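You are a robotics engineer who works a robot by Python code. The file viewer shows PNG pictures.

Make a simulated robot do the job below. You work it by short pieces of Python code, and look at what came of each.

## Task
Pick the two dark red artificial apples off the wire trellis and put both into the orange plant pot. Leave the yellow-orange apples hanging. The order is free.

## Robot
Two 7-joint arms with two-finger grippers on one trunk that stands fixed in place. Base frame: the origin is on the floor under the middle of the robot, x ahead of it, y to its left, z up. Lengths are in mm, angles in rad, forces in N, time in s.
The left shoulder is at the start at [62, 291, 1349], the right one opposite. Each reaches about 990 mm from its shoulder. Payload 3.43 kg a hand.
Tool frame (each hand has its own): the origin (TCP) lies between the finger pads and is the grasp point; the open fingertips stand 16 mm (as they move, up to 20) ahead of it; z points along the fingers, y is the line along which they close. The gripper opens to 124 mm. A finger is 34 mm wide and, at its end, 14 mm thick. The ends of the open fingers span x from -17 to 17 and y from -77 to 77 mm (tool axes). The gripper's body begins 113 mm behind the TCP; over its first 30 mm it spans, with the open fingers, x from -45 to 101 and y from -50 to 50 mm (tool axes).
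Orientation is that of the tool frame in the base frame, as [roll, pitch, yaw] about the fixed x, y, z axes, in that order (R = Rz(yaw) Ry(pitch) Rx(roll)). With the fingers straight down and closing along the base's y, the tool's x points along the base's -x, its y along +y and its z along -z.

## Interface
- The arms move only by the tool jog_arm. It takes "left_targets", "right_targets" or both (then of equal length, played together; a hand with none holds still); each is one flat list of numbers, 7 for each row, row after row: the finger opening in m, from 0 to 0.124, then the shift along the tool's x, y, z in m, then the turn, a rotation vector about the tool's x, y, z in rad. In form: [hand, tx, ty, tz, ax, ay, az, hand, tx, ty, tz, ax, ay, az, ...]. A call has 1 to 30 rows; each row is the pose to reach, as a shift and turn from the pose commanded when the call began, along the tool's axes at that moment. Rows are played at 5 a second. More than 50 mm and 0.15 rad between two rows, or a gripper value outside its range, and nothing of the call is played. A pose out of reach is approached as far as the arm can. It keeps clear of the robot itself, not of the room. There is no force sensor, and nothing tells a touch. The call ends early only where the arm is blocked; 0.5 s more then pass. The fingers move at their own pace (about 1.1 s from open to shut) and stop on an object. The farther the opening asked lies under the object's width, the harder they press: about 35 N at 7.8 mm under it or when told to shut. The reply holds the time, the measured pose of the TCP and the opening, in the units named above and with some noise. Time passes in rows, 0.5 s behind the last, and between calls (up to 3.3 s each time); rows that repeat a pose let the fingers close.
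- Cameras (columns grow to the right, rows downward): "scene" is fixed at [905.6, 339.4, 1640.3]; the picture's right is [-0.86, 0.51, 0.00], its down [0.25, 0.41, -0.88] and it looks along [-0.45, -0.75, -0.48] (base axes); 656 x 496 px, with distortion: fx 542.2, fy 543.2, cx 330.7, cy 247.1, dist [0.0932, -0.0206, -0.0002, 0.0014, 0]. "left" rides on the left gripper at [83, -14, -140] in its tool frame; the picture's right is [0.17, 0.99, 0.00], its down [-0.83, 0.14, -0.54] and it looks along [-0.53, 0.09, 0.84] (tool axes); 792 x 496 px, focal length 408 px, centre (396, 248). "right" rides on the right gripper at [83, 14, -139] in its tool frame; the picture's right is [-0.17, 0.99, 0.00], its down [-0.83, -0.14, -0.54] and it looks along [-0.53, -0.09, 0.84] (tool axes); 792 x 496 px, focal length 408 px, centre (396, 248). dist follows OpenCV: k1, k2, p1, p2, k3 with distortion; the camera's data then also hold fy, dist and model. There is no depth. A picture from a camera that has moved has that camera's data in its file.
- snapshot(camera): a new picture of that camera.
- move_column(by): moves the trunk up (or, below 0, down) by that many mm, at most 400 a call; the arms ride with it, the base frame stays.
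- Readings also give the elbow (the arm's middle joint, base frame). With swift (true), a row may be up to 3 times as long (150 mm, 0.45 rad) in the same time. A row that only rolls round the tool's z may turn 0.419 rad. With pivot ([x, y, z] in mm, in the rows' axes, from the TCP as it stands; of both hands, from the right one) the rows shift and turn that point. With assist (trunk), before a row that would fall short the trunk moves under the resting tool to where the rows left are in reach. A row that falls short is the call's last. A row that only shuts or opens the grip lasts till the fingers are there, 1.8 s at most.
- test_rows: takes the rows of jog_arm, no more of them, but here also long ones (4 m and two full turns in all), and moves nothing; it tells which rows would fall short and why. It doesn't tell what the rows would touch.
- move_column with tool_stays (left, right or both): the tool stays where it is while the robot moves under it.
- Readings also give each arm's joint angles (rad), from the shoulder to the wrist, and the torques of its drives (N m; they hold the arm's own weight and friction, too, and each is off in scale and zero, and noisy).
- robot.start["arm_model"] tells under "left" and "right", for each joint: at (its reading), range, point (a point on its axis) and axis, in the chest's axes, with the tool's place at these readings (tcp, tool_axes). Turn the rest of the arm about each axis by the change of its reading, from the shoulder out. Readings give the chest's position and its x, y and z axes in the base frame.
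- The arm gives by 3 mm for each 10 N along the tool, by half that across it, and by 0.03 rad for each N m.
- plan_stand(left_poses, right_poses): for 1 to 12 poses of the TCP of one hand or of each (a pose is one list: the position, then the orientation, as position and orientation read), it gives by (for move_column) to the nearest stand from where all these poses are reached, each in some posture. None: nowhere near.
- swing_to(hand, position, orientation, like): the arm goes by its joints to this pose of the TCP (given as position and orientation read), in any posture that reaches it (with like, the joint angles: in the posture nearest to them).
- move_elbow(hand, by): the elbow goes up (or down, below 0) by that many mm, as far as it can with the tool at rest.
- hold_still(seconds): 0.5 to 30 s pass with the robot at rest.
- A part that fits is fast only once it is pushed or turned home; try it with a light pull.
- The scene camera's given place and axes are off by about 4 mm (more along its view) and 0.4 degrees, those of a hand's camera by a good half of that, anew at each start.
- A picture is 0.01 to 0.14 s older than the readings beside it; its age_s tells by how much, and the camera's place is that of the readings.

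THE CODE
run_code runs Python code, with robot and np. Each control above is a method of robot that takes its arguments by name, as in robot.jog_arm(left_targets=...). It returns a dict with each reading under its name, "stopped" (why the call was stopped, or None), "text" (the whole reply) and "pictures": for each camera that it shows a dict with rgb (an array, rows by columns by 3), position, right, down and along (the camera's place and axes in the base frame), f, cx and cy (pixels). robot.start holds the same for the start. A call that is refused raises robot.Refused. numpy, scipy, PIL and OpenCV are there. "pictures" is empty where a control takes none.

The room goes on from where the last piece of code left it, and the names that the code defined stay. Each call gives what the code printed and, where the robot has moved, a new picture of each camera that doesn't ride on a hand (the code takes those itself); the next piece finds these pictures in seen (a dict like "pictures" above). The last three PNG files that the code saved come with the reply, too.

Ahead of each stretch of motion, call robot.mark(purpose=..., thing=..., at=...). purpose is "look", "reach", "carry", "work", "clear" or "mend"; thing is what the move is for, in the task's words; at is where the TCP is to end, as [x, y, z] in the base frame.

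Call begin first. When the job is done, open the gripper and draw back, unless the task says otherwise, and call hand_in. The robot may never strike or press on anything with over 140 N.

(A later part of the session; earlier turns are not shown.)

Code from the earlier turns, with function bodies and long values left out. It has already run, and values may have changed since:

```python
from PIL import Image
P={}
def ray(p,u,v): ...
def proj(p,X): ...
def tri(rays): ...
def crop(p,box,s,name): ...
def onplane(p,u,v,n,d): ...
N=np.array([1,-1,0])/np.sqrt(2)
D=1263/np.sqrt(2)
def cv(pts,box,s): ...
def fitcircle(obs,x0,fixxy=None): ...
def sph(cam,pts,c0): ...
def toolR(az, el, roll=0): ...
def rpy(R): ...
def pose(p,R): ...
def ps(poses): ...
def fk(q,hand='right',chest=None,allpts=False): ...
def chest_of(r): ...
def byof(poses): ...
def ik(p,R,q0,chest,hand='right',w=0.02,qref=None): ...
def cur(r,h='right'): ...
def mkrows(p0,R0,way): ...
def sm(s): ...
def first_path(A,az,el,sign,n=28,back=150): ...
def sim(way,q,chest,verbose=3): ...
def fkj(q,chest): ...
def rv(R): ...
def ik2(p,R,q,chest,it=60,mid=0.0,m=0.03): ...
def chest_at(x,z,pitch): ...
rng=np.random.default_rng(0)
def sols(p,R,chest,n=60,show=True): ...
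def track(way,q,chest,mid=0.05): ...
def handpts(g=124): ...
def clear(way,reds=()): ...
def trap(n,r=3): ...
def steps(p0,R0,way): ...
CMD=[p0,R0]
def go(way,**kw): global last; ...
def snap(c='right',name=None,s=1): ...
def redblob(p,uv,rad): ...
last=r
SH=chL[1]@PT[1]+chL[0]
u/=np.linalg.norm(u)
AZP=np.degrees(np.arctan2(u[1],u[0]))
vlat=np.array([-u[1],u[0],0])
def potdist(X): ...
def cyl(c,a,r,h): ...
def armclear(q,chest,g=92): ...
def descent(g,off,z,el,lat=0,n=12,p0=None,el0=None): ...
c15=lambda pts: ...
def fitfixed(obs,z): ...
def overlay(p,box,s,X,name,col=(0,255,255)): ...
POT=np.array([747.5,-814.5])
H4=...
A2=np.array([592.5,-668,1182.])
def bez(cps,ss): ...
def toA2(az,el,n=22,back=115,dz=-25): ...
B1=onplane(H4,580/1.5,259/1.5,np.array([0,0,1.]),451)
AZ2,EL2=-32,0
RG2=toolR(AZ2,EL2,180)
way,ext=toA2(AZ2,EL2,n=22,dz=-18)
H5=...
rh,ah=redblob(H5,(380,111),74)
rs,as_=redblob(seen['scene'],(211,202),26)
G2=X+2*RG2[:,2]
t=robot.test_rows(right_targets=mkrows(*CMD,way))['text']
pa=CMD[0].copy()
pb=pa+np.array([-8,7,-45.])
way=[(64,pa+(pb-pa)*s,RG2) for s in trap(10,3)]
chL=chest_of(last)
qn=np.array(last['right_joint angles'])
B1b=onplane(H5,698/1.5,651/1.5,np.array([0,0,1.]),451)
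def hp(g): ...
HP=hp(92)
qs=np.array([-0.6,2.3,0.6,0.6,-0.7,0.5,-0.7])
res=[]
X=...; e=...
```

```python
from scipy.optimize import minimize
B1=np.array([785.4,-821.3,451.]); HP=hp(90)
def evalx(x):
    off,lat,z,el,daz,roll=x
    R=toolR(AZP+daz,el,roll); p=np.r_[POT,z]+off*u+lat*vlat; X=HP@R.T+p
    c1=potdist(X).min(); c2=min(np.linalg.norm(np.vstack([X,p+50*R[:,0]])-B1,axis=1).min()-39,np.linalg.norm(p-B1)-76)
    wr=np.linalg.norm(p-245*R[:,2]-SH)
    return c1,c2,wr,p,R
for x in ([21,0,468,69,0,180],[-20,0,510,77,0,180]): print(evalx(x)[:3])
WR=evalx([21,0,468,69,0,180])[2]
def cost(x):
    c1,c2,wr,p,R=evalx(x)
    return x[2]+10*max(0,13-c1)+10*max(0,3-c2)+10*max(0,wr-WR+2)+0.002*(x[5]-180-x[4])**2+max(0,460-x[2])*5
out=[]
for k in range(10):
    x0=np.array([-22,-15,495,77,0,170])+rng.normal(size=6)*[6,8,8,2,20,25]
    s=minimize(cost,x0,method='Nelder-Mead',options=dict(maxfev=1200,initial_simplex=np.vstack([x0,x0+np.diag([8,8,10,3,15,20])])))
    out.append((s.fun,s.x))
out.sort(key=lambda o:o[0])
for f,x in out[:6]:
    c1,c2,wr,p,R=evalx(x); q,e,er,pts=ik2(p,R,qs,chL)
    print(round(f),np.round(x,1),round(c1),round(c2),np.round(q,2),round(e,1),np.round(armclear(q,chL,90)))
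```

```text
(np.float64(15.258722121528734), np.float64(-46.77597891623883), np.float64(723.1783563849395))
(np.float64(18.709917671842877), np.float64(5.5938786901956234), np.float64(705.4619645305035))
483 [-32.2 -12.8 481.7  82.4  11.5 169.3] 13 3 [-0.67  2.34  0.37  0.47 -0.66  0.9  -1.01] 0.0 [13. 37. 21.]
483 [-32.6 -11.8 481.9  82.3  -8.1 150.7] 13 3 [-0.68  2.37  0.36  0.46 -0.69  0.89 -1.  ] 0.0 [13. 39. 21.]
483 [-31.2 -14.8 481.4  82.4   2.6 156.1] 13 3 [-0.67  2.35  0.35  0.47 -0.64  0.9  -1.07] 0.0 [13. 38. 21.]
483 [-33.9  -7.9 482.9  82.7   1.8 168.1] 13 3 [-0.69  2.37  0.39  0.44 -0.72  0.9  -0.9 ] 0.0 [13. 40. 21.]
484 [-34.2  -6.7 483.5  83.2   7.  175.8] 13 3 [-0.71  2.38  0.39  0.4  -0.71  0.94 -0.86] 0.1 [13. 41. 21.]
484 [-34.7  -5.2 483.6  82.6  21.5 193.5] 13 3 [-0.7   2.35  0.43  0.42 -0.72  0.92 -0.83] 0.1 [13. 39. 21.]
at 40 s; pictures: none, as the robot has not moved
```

```python
OVER2=np.r_[POT,705.]-32*u-8*vlat; ELO2=70; ROLL2=162
pa=CMD[0].copy(); ss=trap(20,4)
C=bez([pa,pa+np.array([0,0,-150]),OVER2+np.array([-25,25,130]),OVER2],ss)
way=[(64,p,toolR(AZ2+(AZP-AZ2)*s,EL2+(ELO2-EL2)*s,180+(ROLL2-180)*s)) for s,p in zip(ss,C)]
def descent2(g,pe,el,n=13,p0=OVER2):
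    out=[]
    for s in trap(n,3):
        k=min(1,s*1.3); k=k*(2-k)
        out.append((g,p0+(pe-p0)*s,toolR(AZP,ELO2+(el-ELO2)*k,ROLL2)))
    return out
PE=np.r_[POT,486.]-31*u-11*vlat
dn=descent2(64,PE,81.5)
print(steps(*CMD,way),np.round(clear(way).min(0)))
Q,w,e=track(way+dn,qn,chL);print(w,e,Q[19],Q[-1]); print(np.round([armclear(q,chL,74) for q in Q[16:]]).T)
print('wrist/forearm to wire',np.round(min(np.hypot(fkj(q,chL)[2][3:]@N-D,fkj(q,chL)[2][3:,2]-1230).min() for q in Q)))
t=robot.test_rows(right_targets=mkrows(*CMD,way[1::2]+dn))['text'];print(t)
if 'short' not in t:
    robot.mark(purpose='carry',thing='dark red apple (second) to the orange plant pot',at=[float(v) for v in PE])
    go(way); H7=snap('right',s=1.5)
```

```text
(np.float64(28.0), 0.075) [ 84. 167. 999.]
0.21 0.0 [ 0.063  2.313  0.161  0.968 -0.907  0.59  -1.007] [-0.602  2.344  0.288  0.574 -0.594  0.849 -0.856]
[[ 84.  72.  66.  63.  59.  53.  47.  43.  40.  38.  36.  33.  24.  19.  16.  14.  13.]
 [267. 252. 242. 237. 232. 222. 205. 189. 171. 154. 135. 117.  98.  79.  60.  47.  41.]
 [ 88.  78.  72.  70.  66.  59.  51.  46.  44.  41.  38.  35.  32.  29.  26.  24.  23.]]
wrist/forearm to wire 180.0
every row is in reach
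stopped: None t 44.0 pos [ 719.6 -798.   703.4] err [ 1.   0.5 -1.6] 0.003 w 72.3
 q [0.059, 2.321, 0.14, 0.972, -0.883, 0.6, -0.99] tau [20.08, 14.61, 4.32, -6.69, 0.3, -0.58, -0.06] elbow [389.0, -569.5, 1022.4] chest [166.5, -0.8, 872.3]
at 44 s; pictures: scene, right.png
```

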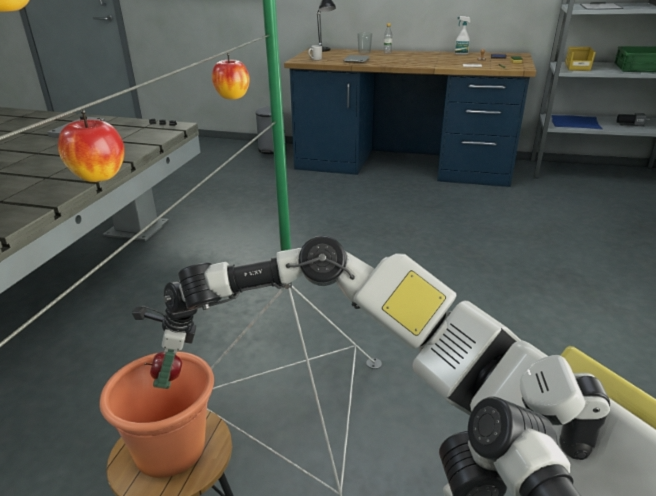

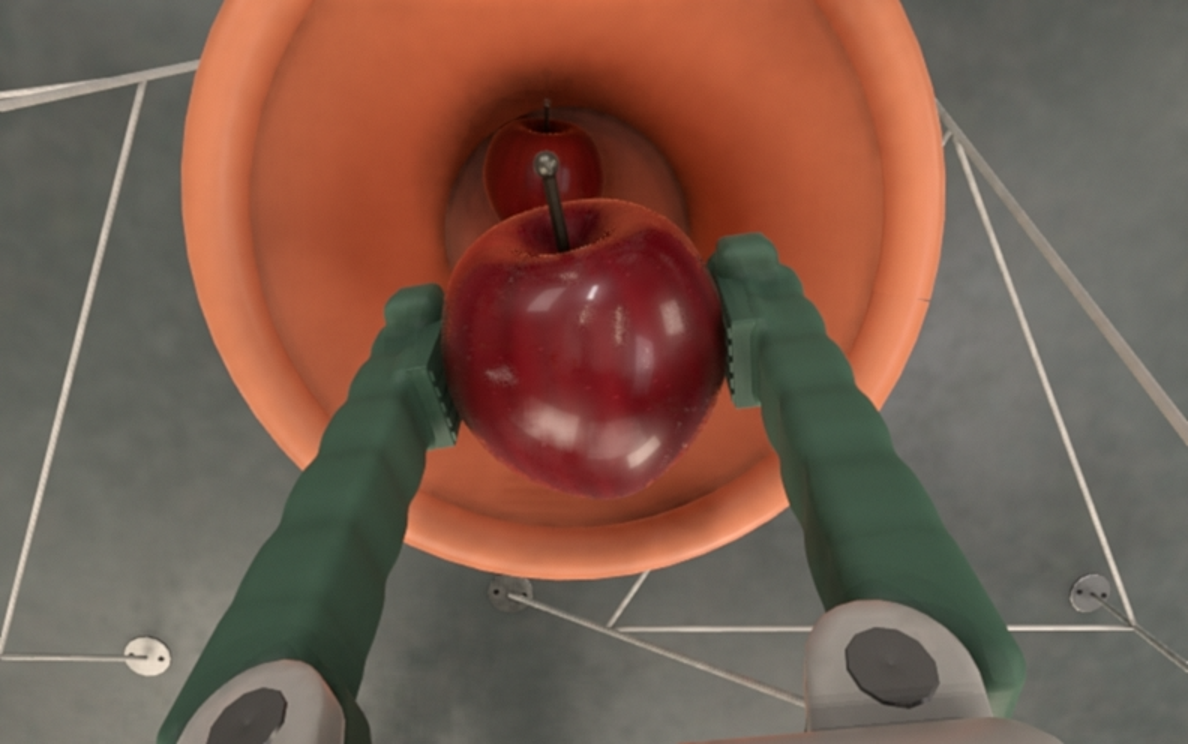

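```python
P['H7']=H7
o7=('H7',c15([(224,0),(195,80),(181,180),(195,295),(240,395),(300,468),(405,543),(490,572),(580,580),(690,562),(787,510),(880,410),(925,315),(945,200),(935,90),(902,0)]))
print(fitfixed(o7,632)); B1c=onplane(H7,543/1.5,175/1.5,np.array([0,0,1.]),451);print(B1c)
c7=fitfixed(o7,632)[0][:2]
assert np.linalg.norm(c7-POT)<5 and np.linalg.norm(B1c-B1)<8
PE=np.r_[POT,487.]-30*u-11*vlat
dn=descent2(64,PE,81.5)
t=robot.test_rows(right_targets=mkrows(*CMD,dn))['text'];print(t)
if 'short' not in t:
    robot.mark(purpose='carry',thing='dark red apple (second) into the orange plant pot',at=[float(v) for v in PE])
    go(dn); H8=snap('right')
    print(armclear(np.array(last['right_joint angles']),chest_of(last),90))
    crop(robot.snapshot(camera='scene')['pictures']['scene'],(80,270,360,496),4,'a.png')
```

```text
(array([ 743.404, -813.671,  139.043]), np.float64(0.9273010311499945))
[ 784.067 -822.179  451.   ]
every row is in reach
stopped: None t 47.0 pos [ 717.9 -801.5  485.3] err [-0.2  0.6 -1.7] 0.002 w 72.3
 q [-0.6, 2.347, 0.255, 0.583, -0.546, 0.857, -0.812] tau [23.49, 2.49, 1.2, -7.53, -0.07, -0.39, -0.08] elbow [457.4, -560.1, 862.0] chest [166.5, -0.8, 872.3]
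(np.float64(14.280305231678682), np.float64(42.61219951908987), np.float64(24.815431017564492))
at 47 s; pictures: scene, right.png, a.png
```

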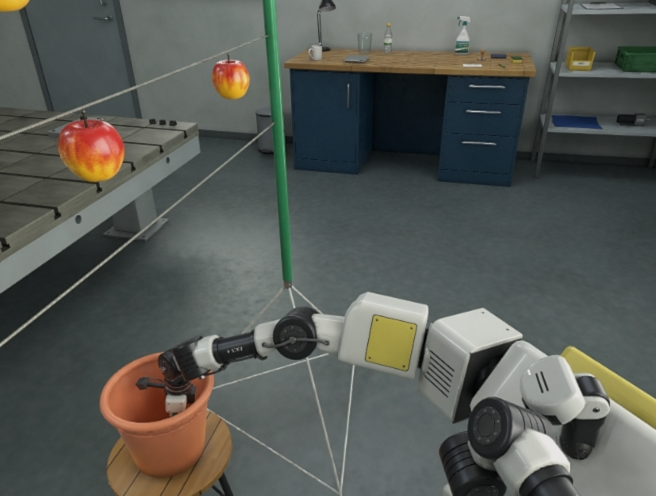

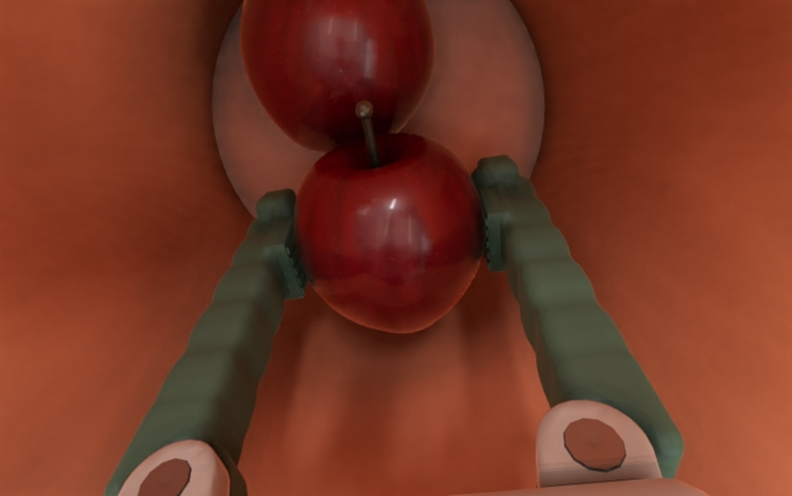

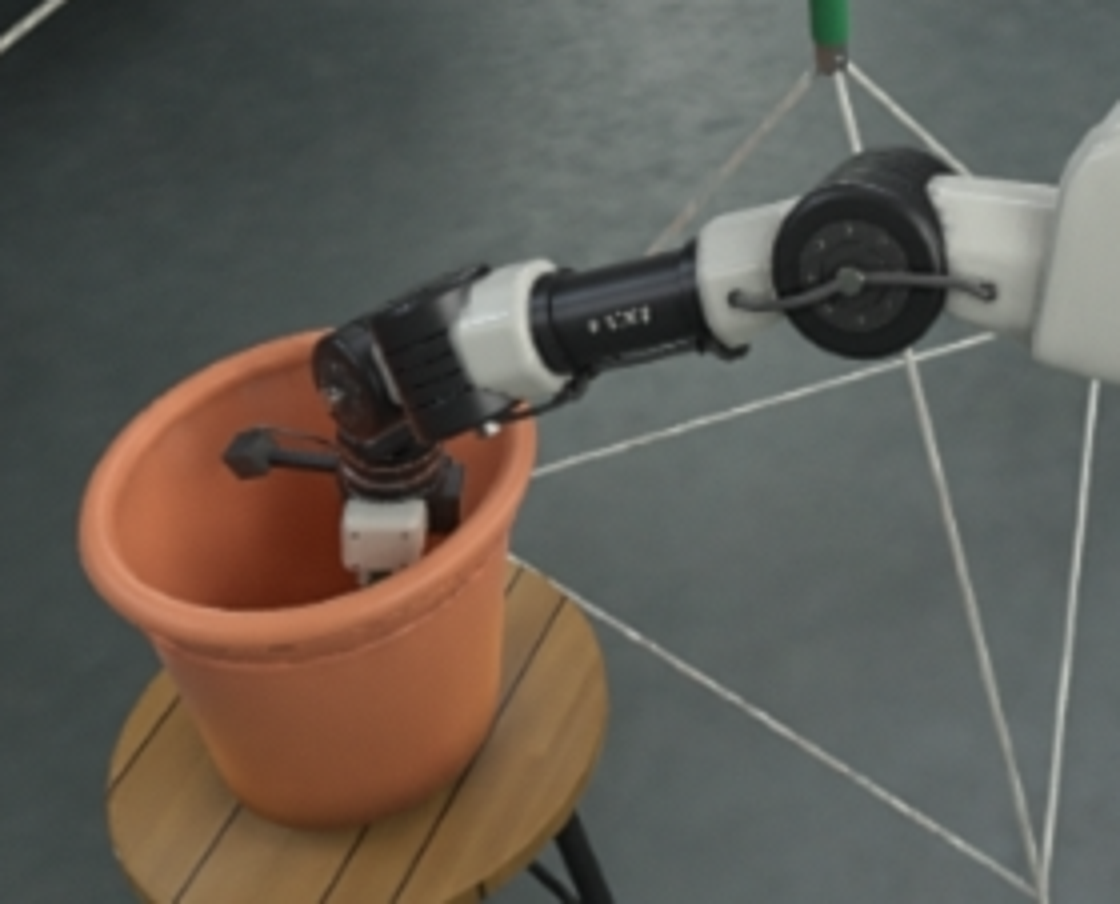

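```python
pe=CMD[0].copy(); END=np.r_[POT,830.]-135*u
ss=trap(17,3); C=bez([pe,pe+np.array([0,0,200]),np.r_[POT,760.]-25*u-8*vlat,END],ss)
up=[(90,pe,CMD[1])]
for s,p in zip(ss,C):
    k=np.clip((p[2]-540)/(830-540),0,1); g=90+34*np.clip((p[2]-670)/100,0,1)
    up.append((g,p,toolR(AZP,81.5+(55-81.5)*k,ROLL2)))
chL=chest_of(last); qn=np.array(last['right_joint angles'])
Q,w,e=track(up,qn,chL);print(steps(*CMD,up),w,e,np.round(clear(up).min(0))); cl=np.array([armclear(q,chL,g_[0]) for q,g_ in zip(Q,up)]);print(np.round(cl).T)
t=robot.test_rows(right_targets=mkrows(*CMD,up))['text'];print(t)
if 'short' not in t and cl[:,:2].min()>10:
    robot.mark(purpose='clear',thing='dark red apple (second), left in the orange plant pot',at=[float(v) for v in END])
    go(up); H9=snap('right',s=1.5)
    S9=robot.snapshot(camera='scene')['pictures']['scene']
    a=P['scene']['rgb'].astype(float);b=S9['rgb'].astype(float)
    Image.fromarray(np.hstack([a[:,:330],b[:,:330],np.clip(np.abs(a-b)[:,:330]*3,0,255)]).astype(np.uint8)).save('a.png')
```

```text
(np.float64(25.3), 0.04) 0.22 0.0 [148. 295. 999.]
[[ 14.  15.  18.  22.  26.  30.  32.  36.  40.  43.  52.  66.  82. 100. 117. 134. 146. 152.]
 [ 43.  51.  67.  91. 112. 133. 154. 176. 197. 219. 240. 262. 283. 303. 324. 344. 357. 363.]
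 [ 25.  26.  28.  32.  36.  39.  43.  45.  48.  56.  67.  80.  94. 107. 120. 133. 142. 147.]]
every row is in reach
stopped: None t 51.2 pos [ 645.6 -722.   828.2] err [-3.2  0.4 -1.8] 0.003 w 123.9
 q [0.744, 2.208, 0.101, 1.658, -1.141, 0.117, -0.824] tau [11.44, 18.63, 8.9, -5.27, 0.56, -0.67, -0.09] elbow [232.1, -598.8, 1087.4] chest [164.8, -0.6, 874.9]
at 51 s; pictures: scene, right.png, a.png
```

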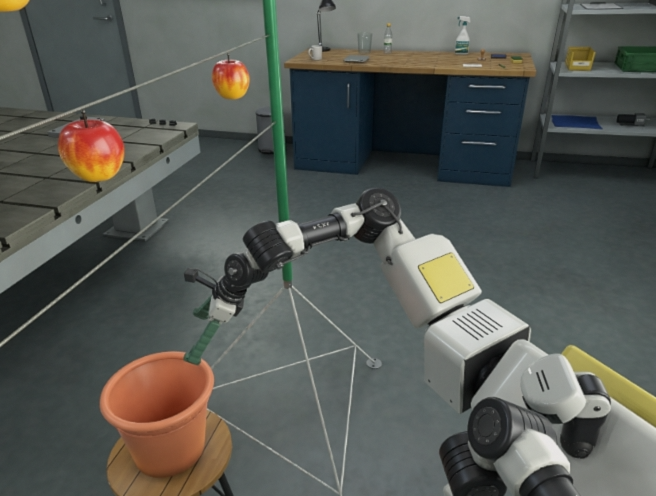

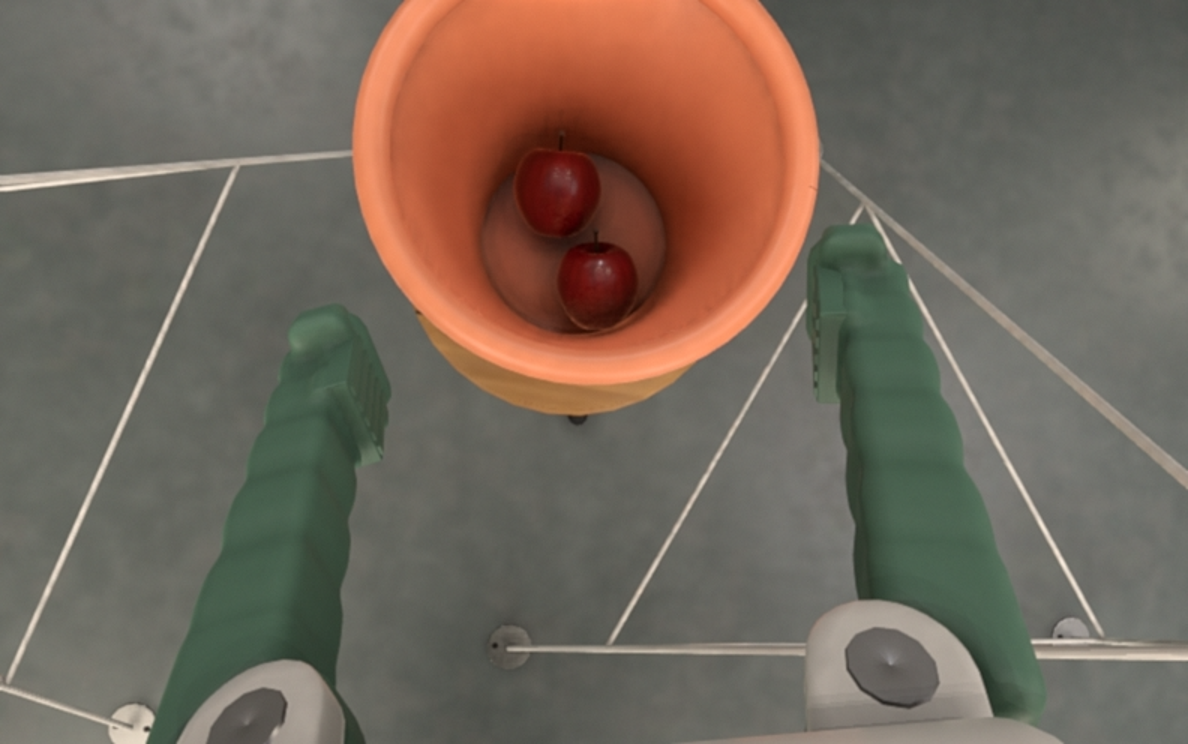

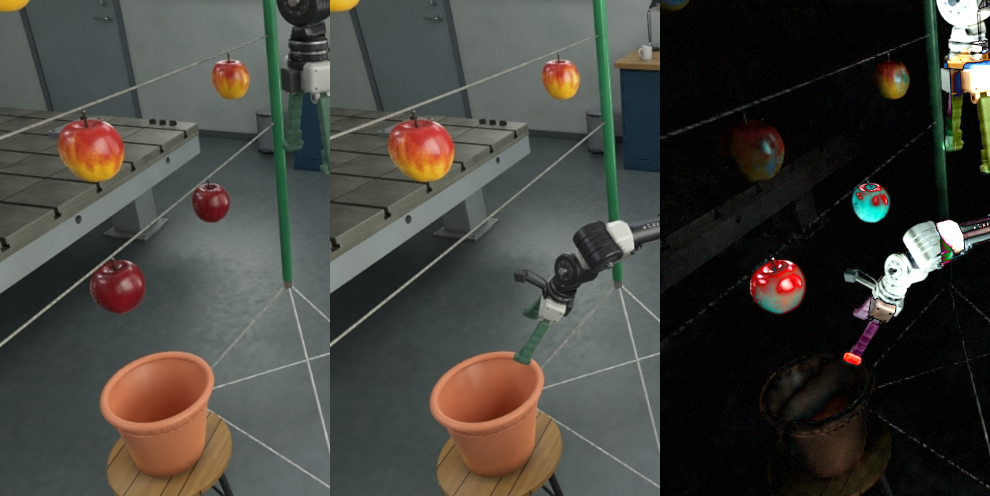

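Request:
hand_in()

```text
Handed in.
```

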